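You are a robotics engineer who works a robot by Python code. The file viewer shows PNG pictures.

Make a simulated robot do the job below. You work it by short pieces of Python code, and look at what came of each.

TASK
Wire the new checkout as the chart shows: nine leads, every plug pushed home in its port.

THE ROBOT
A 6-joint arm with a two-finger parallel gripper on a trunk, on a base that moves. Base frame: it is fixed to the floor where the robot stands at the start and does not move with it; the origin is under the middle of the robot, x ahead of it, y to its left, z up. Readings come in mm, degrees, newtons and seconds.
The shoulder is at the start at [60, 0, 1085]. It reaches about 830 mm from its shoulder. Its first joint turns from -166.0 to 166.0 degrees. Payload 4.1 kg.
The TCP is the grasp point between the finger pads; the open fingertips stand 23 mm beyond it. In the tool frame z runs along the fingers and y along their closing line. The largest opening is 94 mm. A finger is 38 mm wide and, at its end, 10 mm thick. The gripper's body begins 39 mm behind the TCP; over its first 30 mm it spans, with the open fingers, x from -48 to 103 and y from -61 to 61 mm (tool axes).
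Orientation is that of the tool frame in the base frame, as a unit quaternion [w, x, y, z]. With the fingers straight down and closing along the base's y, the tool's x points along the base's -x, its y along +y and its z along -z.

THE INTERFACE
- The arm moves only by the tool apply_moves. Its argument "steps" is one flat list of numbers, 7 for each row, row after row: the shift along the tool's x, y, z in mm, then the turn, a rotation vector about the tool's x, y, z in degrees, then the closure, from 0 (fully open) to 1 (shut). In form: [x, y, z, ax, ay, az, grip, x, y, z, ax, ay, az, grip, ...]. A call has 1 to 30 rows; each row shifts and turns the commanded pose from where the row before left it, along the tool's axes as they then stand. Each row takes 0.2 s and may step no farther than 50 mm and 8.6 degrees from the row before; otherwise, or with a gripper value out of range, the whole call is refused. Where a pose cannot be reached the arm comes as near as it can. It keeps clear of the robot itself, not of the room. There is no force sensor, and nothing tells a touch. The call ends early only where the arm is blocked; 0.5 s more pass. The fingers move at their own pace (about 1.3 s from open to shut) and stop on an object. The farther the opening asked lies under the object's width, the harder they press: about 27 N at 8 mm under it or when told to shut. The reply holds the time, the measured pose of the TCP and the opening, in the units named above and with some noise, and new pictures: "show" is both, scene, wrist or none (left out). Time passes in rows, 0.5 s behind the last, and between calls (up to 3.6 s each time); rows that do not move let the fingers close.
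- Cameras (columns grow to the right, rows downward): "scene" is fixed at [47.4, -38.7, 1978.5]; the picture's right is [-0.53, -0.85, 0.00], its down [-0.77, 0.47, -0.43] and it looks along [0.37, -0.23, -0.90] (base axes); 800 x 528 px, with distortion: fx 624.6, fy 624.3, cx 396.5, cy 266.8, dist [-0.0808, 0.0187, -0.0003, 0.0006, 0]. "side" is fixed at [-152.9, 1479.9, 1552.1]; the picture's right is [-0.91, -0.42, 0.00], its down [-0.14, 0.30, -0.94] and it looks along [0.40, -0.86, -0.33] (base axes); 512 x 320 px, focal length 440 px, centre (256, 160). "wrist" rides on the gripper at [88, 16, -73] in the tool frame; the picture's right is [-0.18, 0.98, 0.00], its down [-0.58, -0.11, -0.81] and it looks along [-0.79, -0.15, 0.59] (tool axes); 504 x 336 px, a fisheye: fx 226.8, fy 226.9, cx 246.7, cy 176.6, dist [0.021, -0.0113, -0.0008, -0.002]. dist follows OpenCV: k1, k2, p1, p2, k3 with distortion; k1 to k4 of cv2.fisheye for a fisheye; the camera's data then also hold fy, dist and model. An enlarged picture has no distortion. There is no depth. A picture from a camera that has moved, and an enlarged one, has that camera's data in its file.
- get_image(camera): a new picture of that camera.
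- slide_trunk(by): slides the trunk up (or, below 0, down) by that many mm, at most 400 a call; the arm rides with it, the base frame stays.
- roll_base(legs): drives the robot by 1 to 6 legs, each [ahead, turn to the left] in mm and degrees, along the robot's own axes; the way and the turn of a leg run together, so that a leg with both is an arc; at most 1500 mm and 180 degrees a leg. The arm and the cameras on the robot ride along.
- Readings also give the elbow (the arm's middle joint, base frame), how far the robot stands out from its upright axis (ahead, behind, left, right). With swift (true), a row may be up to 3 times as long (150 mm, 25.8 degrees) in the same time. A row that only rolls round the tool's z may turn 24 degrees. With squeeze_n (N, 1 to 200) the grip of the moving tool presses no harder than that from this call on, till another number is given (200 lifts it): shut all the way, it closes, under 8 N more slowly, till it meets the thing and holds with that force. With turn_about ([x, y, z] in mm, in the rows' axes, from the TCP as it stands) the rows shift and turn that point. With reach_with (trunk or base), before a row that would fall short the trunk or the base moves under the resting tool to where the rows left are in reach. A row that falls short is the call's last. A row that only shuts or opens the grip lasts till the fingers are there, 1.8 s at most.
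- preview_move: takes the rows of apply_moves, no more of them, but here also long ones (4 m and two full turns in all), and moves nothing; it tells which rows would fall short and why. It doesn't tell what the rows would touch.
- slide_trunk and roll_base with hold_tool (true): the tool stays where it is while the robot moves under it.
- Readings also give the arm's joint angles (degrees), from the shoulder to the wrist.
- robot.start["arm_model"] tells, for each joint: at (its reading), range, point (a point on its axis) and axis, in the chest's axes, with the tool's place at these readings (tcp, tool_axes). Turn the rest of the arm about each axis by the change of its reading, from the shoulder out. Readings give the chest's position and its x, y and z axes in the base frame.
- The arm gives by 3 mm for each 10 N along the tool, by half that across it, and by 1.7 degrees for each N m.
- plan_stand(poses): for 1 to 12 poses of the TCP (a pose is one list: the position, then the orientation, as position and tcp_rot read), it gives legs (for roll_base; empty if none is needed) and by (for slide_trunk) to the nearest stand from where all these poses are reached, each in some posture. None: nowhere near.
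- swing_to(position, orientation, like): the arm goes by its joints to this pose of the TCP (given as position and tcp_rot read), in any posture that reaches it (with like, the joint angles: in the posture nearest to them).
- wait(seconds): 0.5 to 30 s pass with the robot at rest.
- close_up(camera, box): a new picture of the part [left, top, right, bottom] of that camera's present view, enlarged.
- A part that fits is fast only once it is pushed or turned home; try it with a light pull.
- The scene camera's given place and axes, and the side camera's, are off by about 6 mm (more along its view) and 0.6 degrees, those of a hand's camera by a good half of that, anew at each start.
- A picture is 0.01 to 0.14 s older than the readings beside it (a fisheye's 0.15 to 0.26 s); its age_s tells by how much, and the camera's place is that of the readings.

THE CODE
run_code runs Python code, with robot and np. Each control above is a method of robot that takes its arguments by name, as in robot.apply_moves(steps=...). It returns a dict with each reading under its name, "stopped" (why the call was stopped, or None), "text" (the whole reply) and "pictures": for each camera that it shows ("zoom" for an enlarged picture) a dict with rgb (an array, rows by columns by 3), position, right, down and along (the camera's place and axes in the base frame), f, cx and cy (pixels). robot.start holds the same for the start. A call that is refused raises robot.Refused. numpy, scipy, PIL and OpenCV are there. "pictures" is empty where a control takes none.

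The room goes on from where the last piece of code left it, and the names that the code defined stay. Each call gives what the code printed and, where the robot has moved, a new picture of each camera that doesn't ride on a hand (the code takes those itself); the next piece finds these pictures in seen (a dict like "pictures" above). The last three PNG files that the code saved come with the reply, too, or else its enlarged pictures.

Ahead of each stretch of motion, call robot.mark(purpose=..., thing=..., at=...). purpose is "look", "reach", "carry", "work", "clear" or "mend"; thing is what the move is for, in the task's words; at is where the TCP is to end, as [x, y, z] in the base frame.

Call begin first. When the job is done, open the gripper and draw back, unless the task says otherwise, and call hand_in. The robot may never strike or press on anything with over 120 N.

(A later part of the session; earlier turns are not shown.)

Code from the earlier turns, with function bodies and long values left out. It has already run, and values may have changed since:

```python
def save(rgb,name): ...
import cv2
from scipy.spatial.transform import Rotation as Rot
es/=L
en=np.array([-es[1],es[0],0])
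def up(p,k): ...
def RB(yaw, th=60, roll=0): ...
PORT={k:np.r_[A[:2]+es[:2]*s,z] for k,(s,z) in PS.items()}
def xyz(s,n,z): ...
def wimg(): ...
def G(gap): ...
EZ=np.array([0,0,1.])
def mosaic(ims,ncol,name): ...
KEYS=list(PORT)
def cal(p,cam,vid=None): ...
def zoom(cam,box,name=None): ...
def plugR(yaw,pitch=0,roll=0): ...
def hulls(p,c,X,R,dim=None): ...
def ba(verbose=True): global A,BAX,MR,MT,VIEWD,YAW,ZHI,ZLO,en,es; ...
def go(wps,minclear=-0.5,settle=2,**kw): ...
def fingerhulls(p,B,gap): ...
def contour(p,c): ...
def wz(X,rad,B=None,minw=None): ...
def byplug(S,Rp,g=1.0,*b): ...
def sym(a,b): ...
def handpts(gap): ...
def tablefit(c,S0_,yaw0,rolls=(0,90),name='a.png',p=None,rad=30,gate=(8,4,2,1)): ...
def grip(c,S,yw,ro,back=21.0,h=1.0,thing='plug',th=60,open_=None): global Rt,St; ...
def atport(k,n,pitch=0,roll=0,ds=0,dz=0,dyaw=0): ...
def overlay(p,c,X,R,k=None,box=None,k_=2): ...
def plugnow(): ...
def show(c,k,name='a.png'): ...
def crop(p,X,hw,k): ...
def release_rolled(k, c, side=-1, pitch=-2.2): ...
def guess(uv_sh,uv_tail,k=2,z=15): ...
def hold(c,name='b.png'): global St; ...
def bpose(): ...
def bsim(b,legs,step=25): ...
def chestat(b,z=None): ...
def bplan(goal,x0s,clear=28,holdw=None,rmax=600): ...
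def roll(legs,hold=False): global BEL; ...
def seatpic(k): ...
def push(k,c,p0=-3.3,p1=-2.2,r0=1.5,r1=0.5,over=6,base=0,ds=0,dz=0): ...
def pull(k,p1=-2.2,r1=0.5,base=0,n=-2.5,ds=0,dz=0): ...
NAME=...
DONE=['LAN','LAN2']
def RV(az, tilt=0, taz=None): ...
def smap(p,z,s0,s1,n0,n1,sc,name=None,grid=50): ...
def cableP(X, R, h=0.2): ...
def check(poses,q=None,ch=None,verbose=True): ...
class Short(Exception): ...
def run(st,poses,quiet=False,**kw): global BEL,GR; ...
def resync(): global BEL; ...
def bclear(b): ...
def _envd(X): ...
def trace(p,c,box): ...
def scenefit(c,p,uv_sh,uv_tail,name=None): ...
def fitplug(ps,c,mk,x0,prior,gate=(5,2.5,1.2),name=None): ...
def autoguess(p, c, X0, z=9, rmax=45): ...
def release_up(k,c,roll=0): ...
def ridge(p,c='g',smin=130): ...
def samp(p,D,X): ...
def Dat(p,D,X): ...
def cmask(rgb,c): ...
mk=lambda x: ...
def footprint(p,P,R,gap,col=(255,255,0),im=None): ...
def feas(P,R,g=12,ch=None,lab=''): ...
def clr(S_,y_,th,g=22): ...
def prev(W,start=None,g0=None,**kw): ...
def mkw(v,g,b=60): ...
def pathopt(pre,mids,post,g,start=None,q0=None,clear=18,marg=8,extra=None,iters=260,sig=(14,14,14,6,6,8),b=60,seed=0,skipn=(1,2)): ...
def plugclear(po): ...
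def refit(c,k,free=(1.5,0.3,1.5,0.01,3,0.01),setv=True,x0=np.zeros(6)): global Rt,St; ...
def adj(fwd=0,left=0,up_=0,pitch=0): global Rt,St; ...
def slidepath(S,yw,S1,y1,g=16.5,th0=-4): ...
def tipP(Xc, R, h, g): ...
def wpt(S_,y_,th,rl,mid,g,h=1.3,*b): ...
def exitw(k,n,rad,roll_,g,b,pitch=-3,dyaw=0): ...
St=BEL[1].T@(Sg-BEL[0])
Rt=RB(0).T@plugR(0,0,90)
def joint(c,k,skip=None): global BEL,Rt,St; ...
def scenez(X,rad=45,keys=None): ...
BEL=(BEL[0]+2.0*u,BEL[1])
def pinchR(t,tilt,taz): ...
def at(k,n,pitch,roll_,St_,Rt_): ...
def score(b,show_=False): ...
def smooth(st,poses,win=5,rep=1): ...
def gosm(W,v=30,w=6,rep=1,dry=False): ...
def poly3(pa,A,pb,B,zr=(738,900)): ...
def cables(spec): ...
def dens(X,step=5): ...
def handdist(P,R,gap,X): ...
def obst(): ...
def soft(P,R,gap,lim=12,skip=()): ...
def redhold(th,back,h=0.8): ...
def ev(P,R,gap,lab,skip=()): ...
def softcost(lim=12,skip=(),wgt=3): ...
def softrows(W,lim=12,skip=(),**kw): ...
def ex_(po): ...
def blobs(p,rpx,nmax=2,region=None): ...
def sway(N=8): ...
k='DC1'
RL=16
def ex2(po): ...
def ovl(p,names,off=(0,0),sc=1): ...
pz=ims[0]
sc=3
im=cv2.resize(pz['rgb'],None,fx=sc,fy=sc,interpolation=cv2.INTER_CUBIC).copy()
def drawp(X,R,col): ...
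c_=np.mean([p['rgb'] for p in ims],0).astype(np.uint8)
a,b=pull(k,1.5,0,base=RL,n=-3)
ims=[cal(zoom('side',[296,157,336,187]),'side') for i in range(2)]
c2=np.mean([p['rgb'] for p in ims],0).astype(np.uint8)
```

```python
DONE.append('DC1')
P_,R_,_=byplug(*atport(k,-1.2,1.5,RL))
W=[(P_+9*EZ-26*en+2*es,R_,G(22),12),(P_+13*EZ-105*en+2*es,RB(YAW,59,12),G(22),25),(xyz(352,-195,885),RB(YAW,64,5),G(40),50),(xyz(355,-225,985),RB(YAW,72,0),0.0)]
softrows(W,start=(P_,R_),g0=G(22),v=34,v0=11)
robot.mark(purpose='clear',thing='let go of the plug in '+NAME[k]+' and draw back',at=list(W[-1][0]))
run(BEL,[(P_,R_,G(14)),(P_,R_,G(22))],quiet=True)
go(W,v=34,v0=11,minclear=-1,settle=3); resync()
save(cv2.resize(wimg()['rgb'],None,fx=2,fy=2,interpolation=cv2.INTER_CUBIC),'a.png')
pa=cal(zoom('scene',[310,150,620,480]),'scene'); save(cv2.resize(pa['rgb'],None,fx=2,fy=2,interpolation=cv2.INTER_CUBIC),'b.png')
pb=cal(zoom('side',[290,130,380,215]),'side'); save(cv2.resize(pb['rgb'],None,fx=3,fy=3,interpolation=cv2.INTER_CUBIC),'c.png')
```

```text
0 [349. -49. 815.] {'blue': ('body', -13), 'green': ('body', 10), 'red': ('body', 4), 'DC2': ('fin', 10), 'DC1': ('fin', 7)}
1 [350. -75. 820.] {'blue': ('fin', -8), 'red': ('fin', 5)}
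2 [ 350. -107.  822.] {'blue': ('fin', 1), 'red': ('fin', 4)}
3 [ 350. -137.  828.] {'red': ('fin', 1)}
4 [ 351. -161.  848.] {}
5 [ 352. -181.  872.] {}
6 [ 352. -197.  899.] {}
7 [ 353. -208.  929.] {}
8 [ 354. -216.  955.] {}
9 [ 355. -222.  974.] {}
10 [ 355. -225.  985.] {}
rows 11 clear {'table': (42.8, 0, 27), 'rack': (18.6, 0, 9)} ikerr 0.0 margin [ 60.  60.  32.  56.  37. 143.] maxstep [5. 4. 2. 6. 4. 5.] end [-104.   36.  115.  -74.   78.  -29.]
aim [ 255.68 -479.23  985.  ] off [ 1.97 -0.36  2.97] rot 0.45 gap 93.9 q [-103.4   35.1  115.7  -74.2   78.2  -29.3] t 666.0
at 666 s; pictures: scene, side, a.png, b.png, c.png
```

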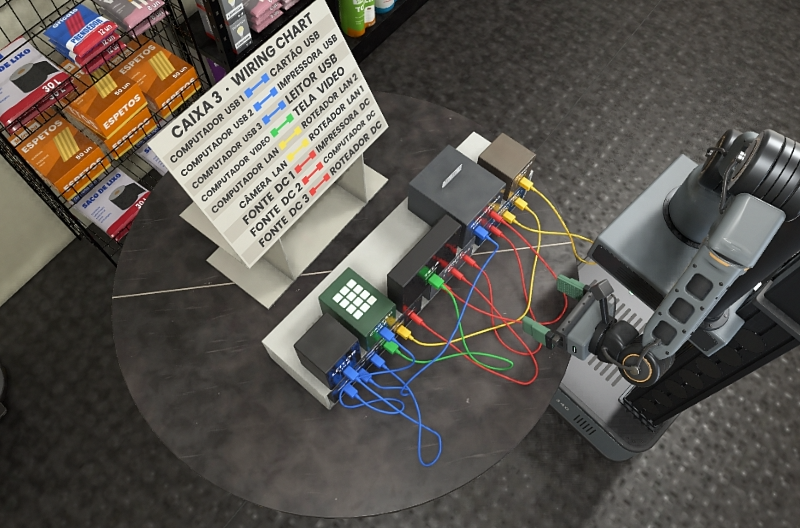

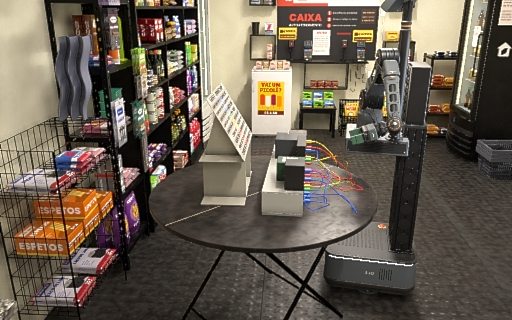

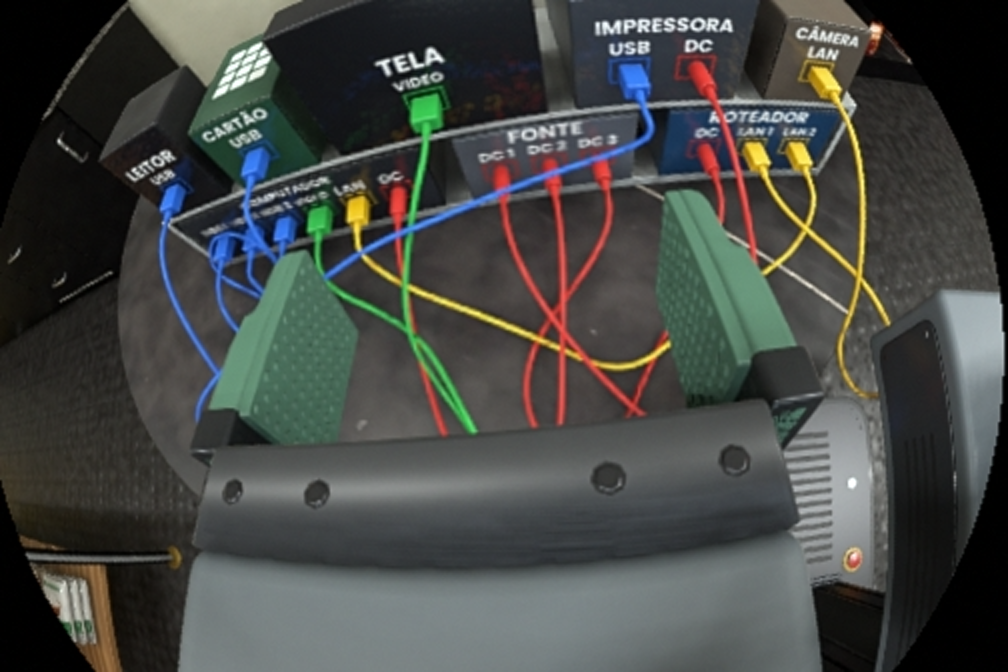

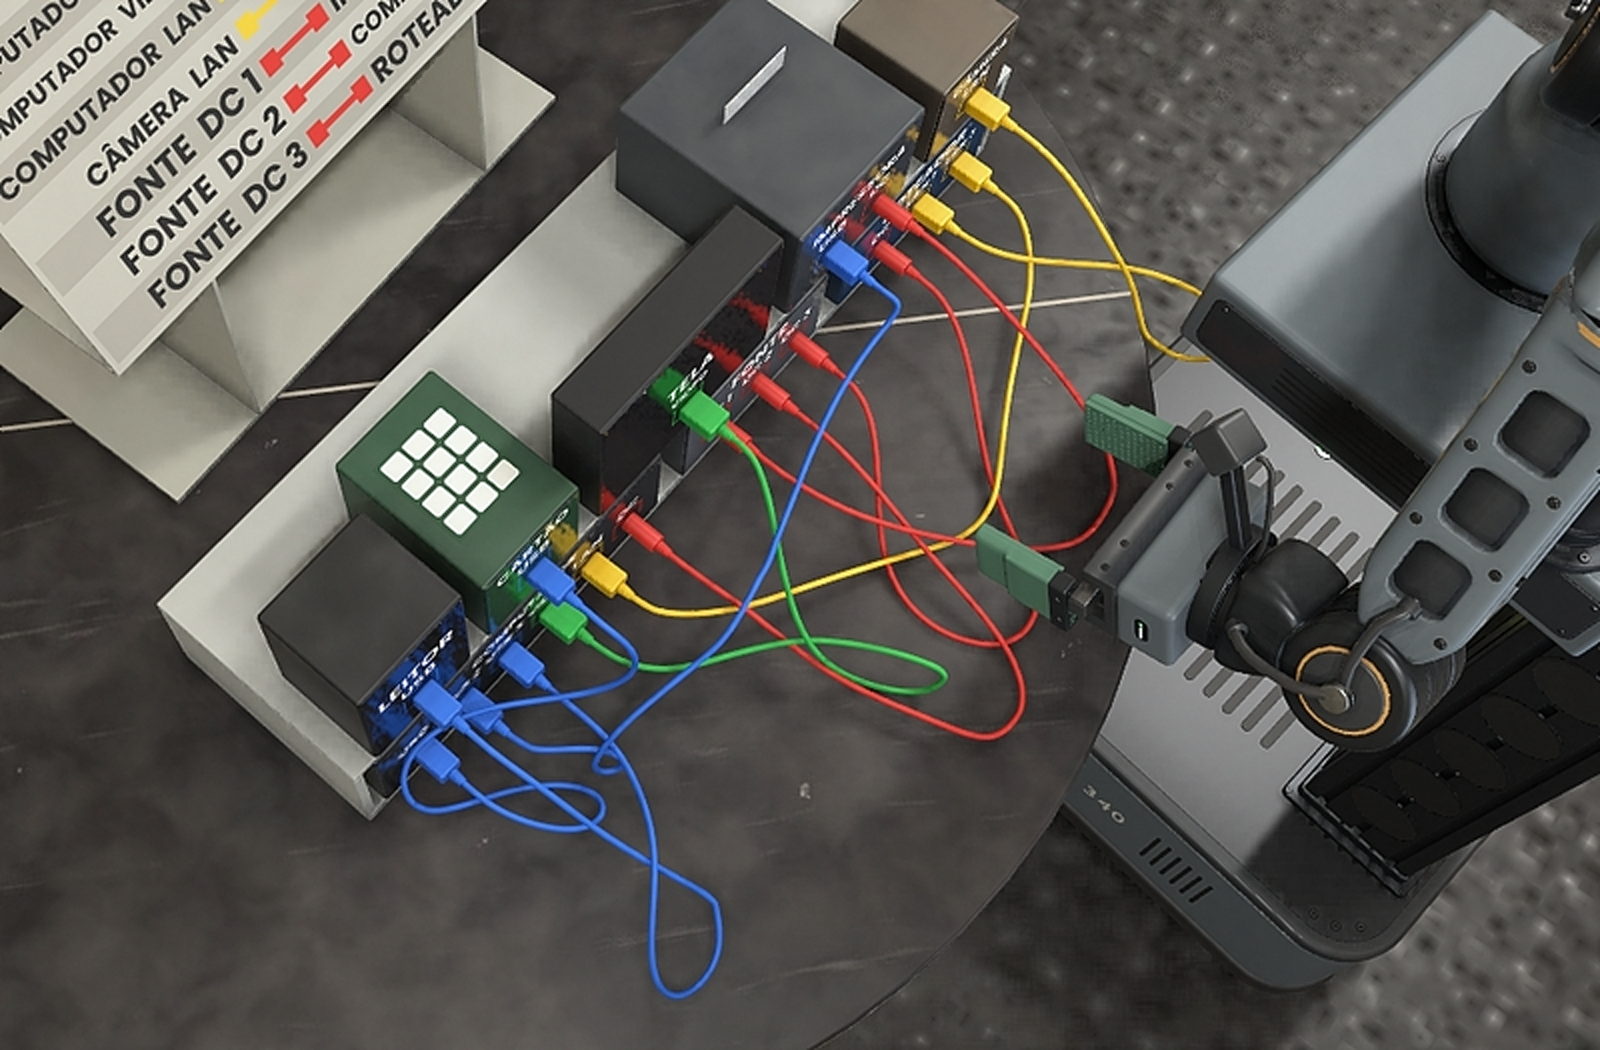

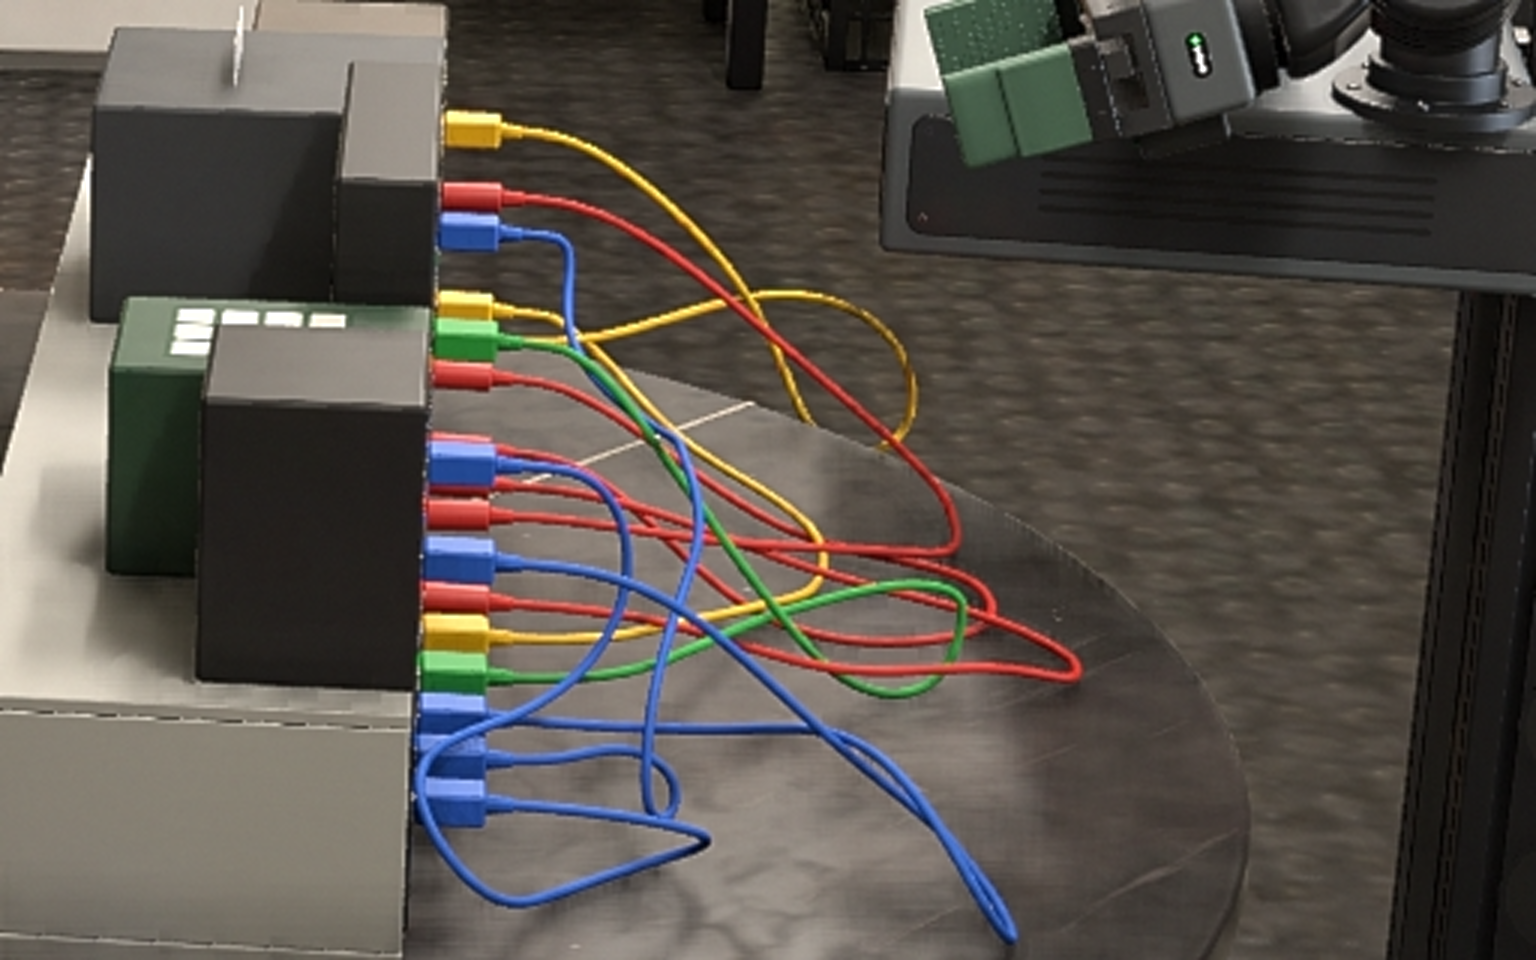

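```python
pc=robot.close_up(camera='scene',box=[140,0,400,275])['pictures']['zoom']['rgb']
now=robot.get_image(camera='scene')['pictures']['scene']['rgb']; old=robot.start['pictures']['scene']['rgb']
save(np.vstack([np.hstack([old,now]),np.hstack([pc[:525],((old.astype(int)+now)//2).astype(np.uint8)[:525]])]),'a.png')
ims=[]
for k_ in KEYS:
    try: p=wz(PORT[k_]-10*en,24)
    except robot.Refused: p=None
    w_=crop(p,PORT[k_]-10*en,110,1) if p is not None else np.zeros((220,220,3),np.uint8)
    im=cv2.resize(seatpic(k_),(320,320)); cv2.putText(im,k_,(4,18),0,0.6,(255,255,0),2); ims.append(im)
mosaic(ims,6,'b.png')
zs=[]
for box in([296,134,328,154],[296,152,328,172],[295,168,327,188],[294,186,326,206]):
    zs.append(np.mean([robot.close_up(camera='side',box=box)['pictures']['zoom']['rgb'] for i in range(2)],0).astype(np.uint8))
mosaic([cv2.resize(z,None,fx=1.6,fy=1.6,interpolation=cv2.INTER_CUBIC) for z in zs],2,'c.png')
```

```text
at 666 s; pictures: a.png, b.png, c.png
```

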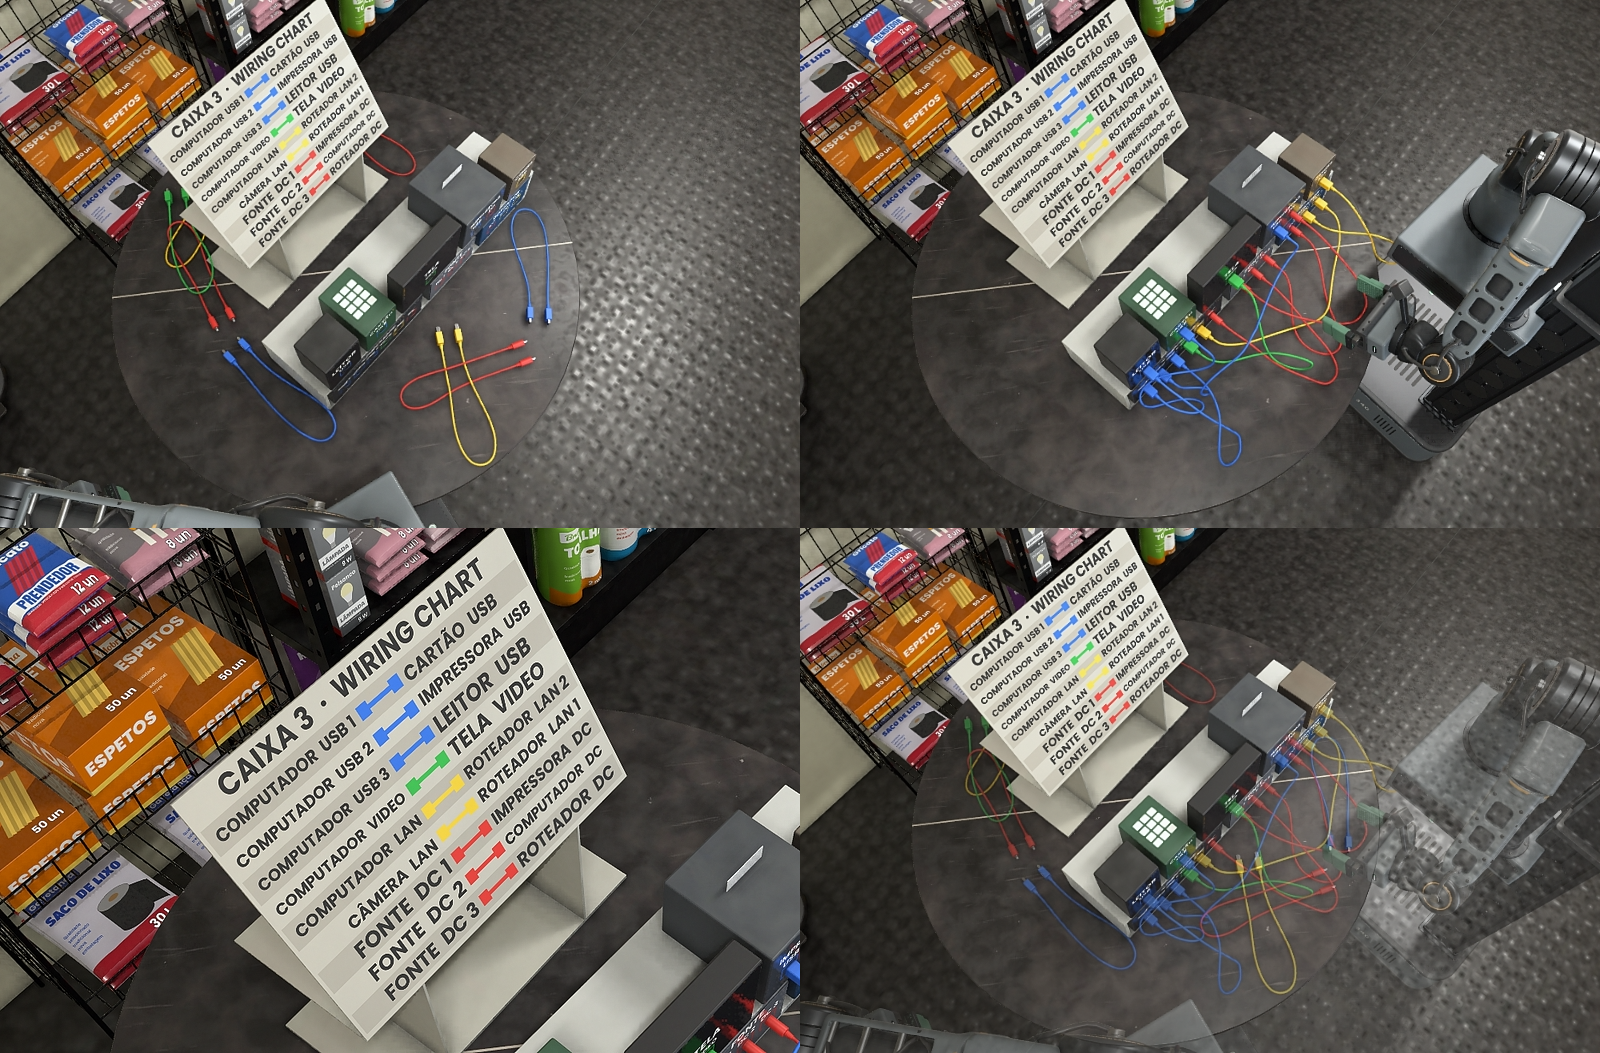

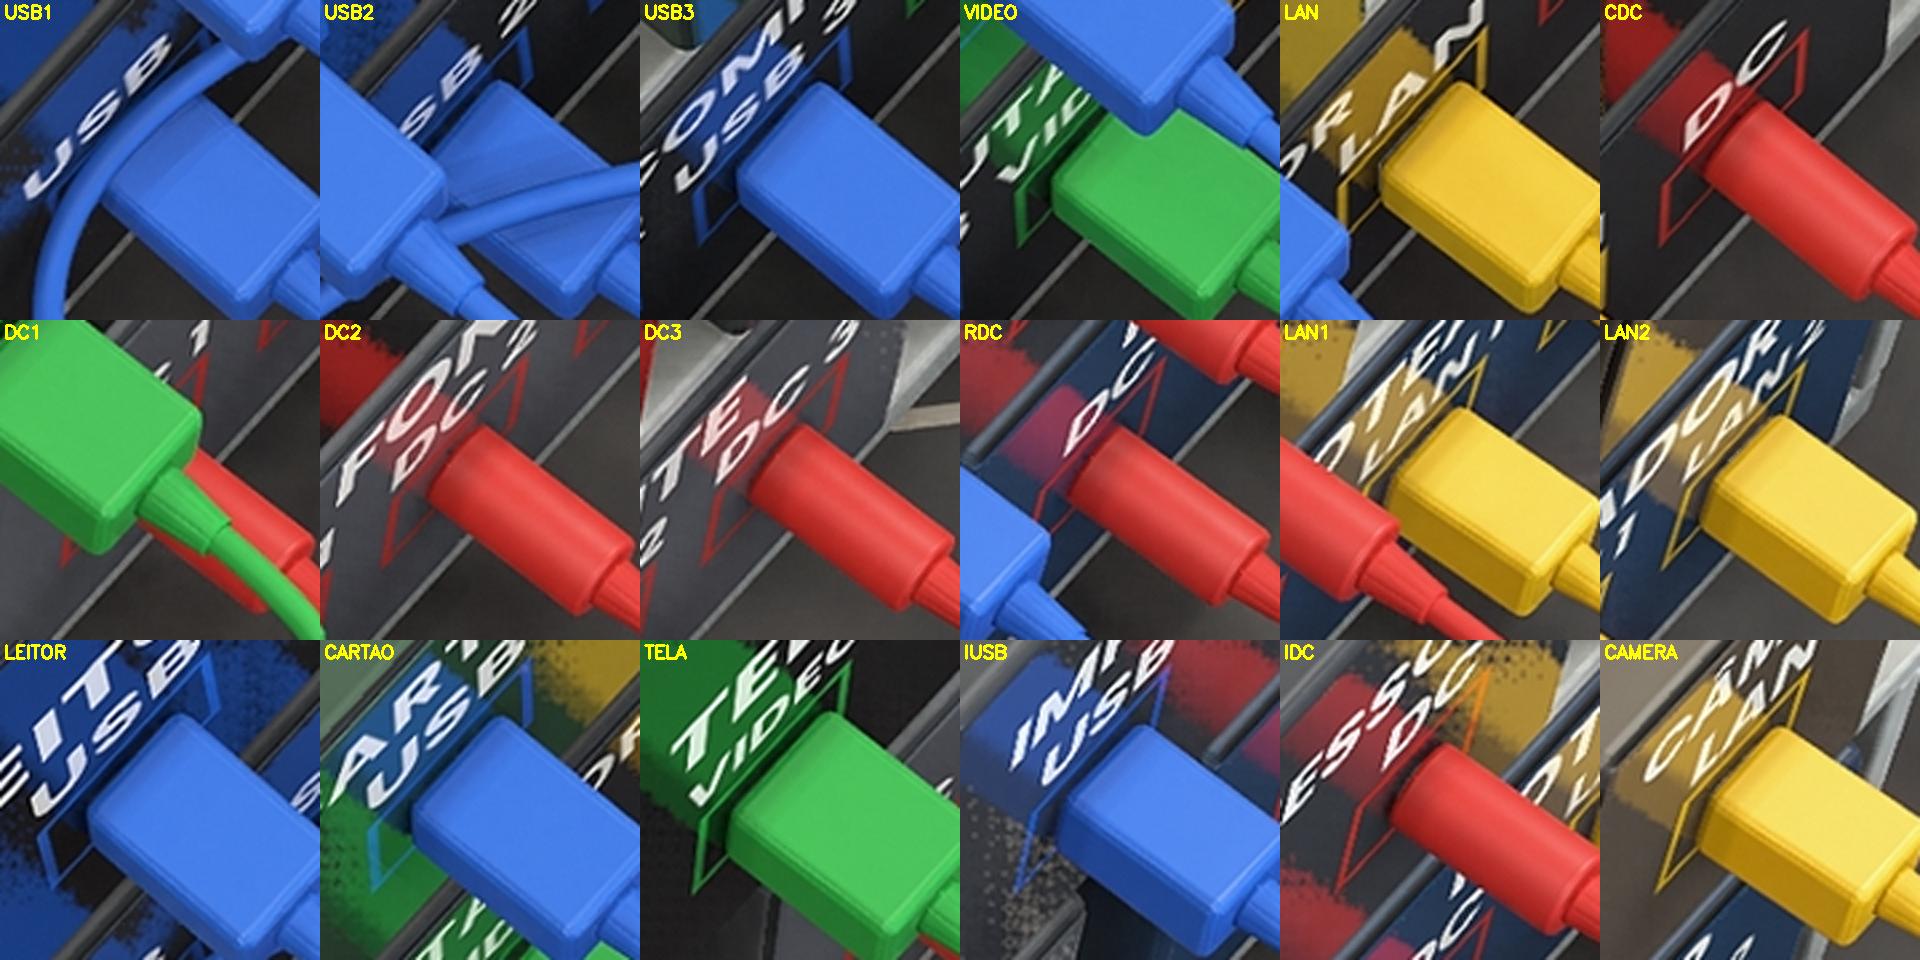

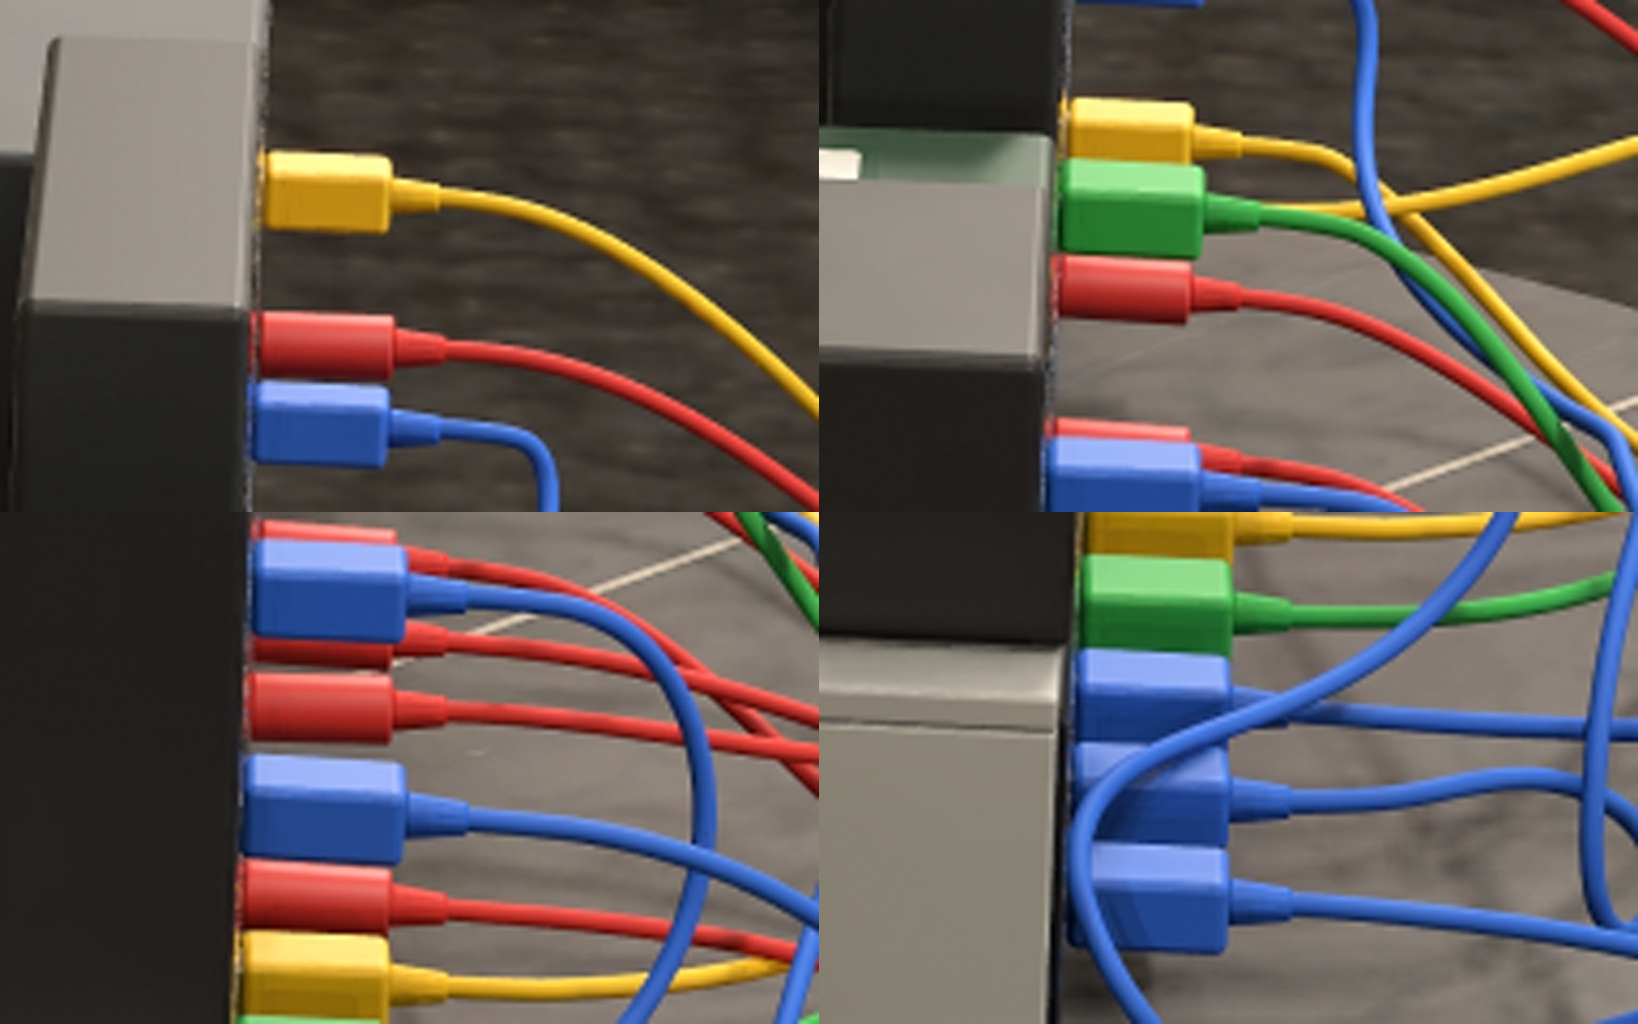

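```python
COL={k_:('b' if k_ in('USB1','USB2','USB3','IUSB','CARTAO','LEITOR') else 'g' if k_ in('VIDEO','TELA') else 'y' if k_ in('LAN','LAN1','LAN2','CAMERA') else 'r') for k_ in KEYS}
ims=[]
for k_ in ['CDC','DC2','DC3','RDC','IDC','USB3','IUSB','CARTAO','LEITOR','TELA','LAN','LAN2','CAMERA']:
    out=[]
    for rep in range(2):
        ps=scenez(PORT[k_]-12*en); reg=ps['reg'].tolist(); ps=up(ps,2)
        x,e,n_,im=fitplug([ps],COL[k_],lambda x:(PORT[k_]+x[0]*es+x[1]*en,plugR(YAW+x[2],0,0),None),np.zeros(3),[1,2,2],gate=(1.5,0.8,0.5)); out.append(np.round(x,2).tolist())
    print(k_,out,'err %.2f'%e,reg)
    if COL[k_]=='r': ims.append(crop(ps,PORT[k_]-8*en,110,2))
mosaic(ims,3,'a.png')
```

```text
CDC [[-0.02, -0.67, -0.18], [-0.08, -0.65, 0.2]] err 0.27 [[9, 9]]
DC2 [[0.12, -0.58, -1.11], [0.11, -0.57, -1.09]] err 0.24 [[9, 9]]
DC3 [[0.23, -0.64, -1.29], [0.23, -0.62, -1.29]] err 0.20 [[9, 9]]
RDC [[0.19, -0.15, -1.15], [0.2, -0.16, -1.1]] err 0.21 [[9, 9]]
IDC [[0.37, -0.66, -1.06], [0.37, -0.66, -1.08]] err 0.18 [[9, 9]]
USB3 [[0.19, 0.11, 0.53], [0.19, 0.11, 0.53]] err 0.19 [[9, 9]]
IUSB [[-0.03, -1.18, -0.92], [-0.02, -0.95, -0.98]] err 0.20 [[9, 9]]
CARTAO [[0.77, 0.37, -0.85], [0.75, 0.4, -0.82]] err 0.24 [[9, 9]]
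LEITOR [[0.3, -0.51, 0.24], [0.3, -0.46, 0.23]] err 0.11 [[9, 9]]
TELA [[0.22, 0.12, -0.44], [0.2, 0.12, -0.36]] err 0.17 [[9, 9]]
LAN [[0.13, -0.67, 1.63], [0.16, -0.67, 1.57]] err 0.18 [[9, 9]]
LAN2 [[-0.08, -0.52, -2.3], [-0.09, -0.52, -2.25]] err 0.20 [[9, 9]]
CAMERA [[-0.04, -0.6, -0.04], [-0.02, -0.6, 0.0]] err 0.22 [[9, 9]]
at 666 s; pictures: a.png
```

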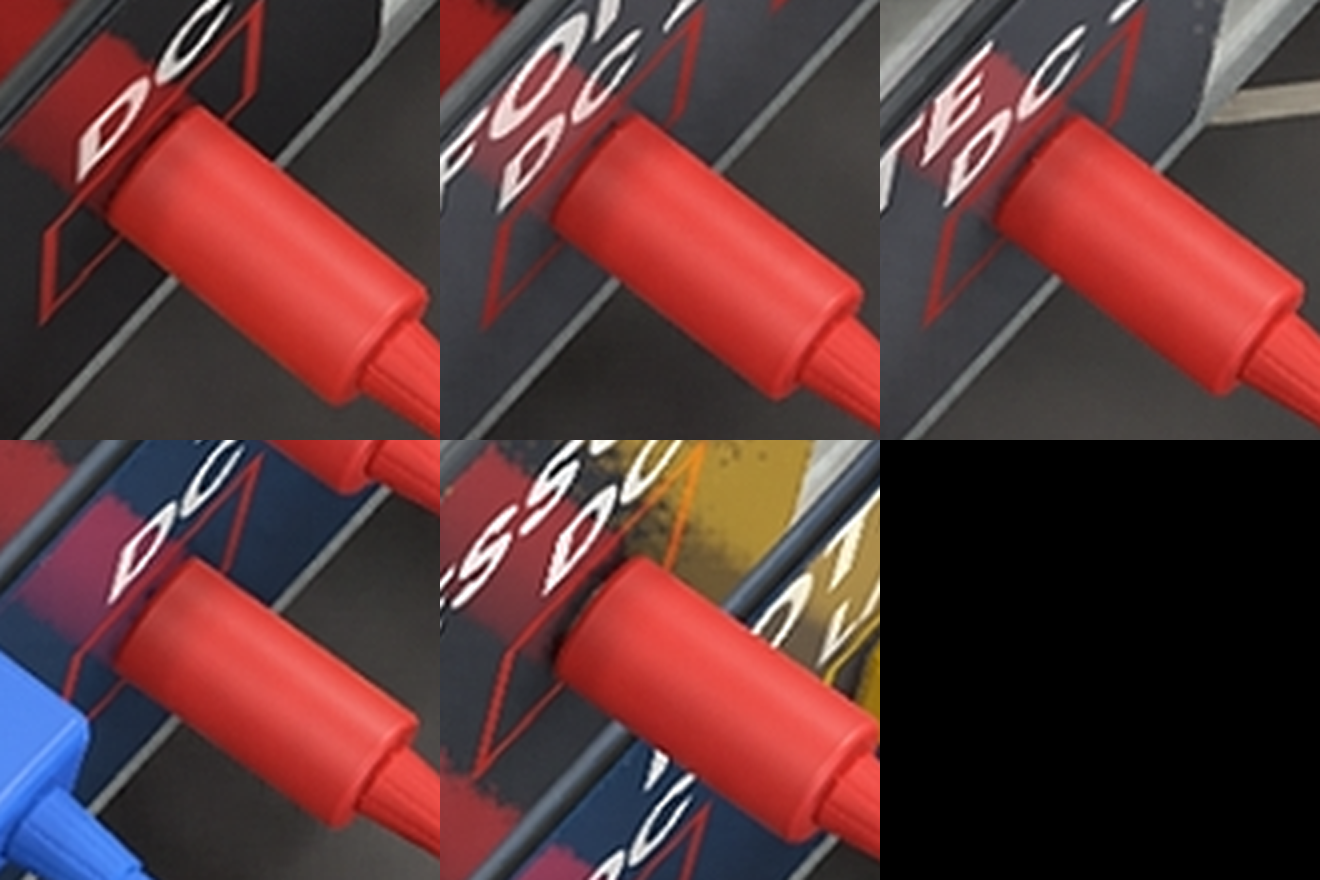

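Request:
hand_in()

```text
Handed in.
```

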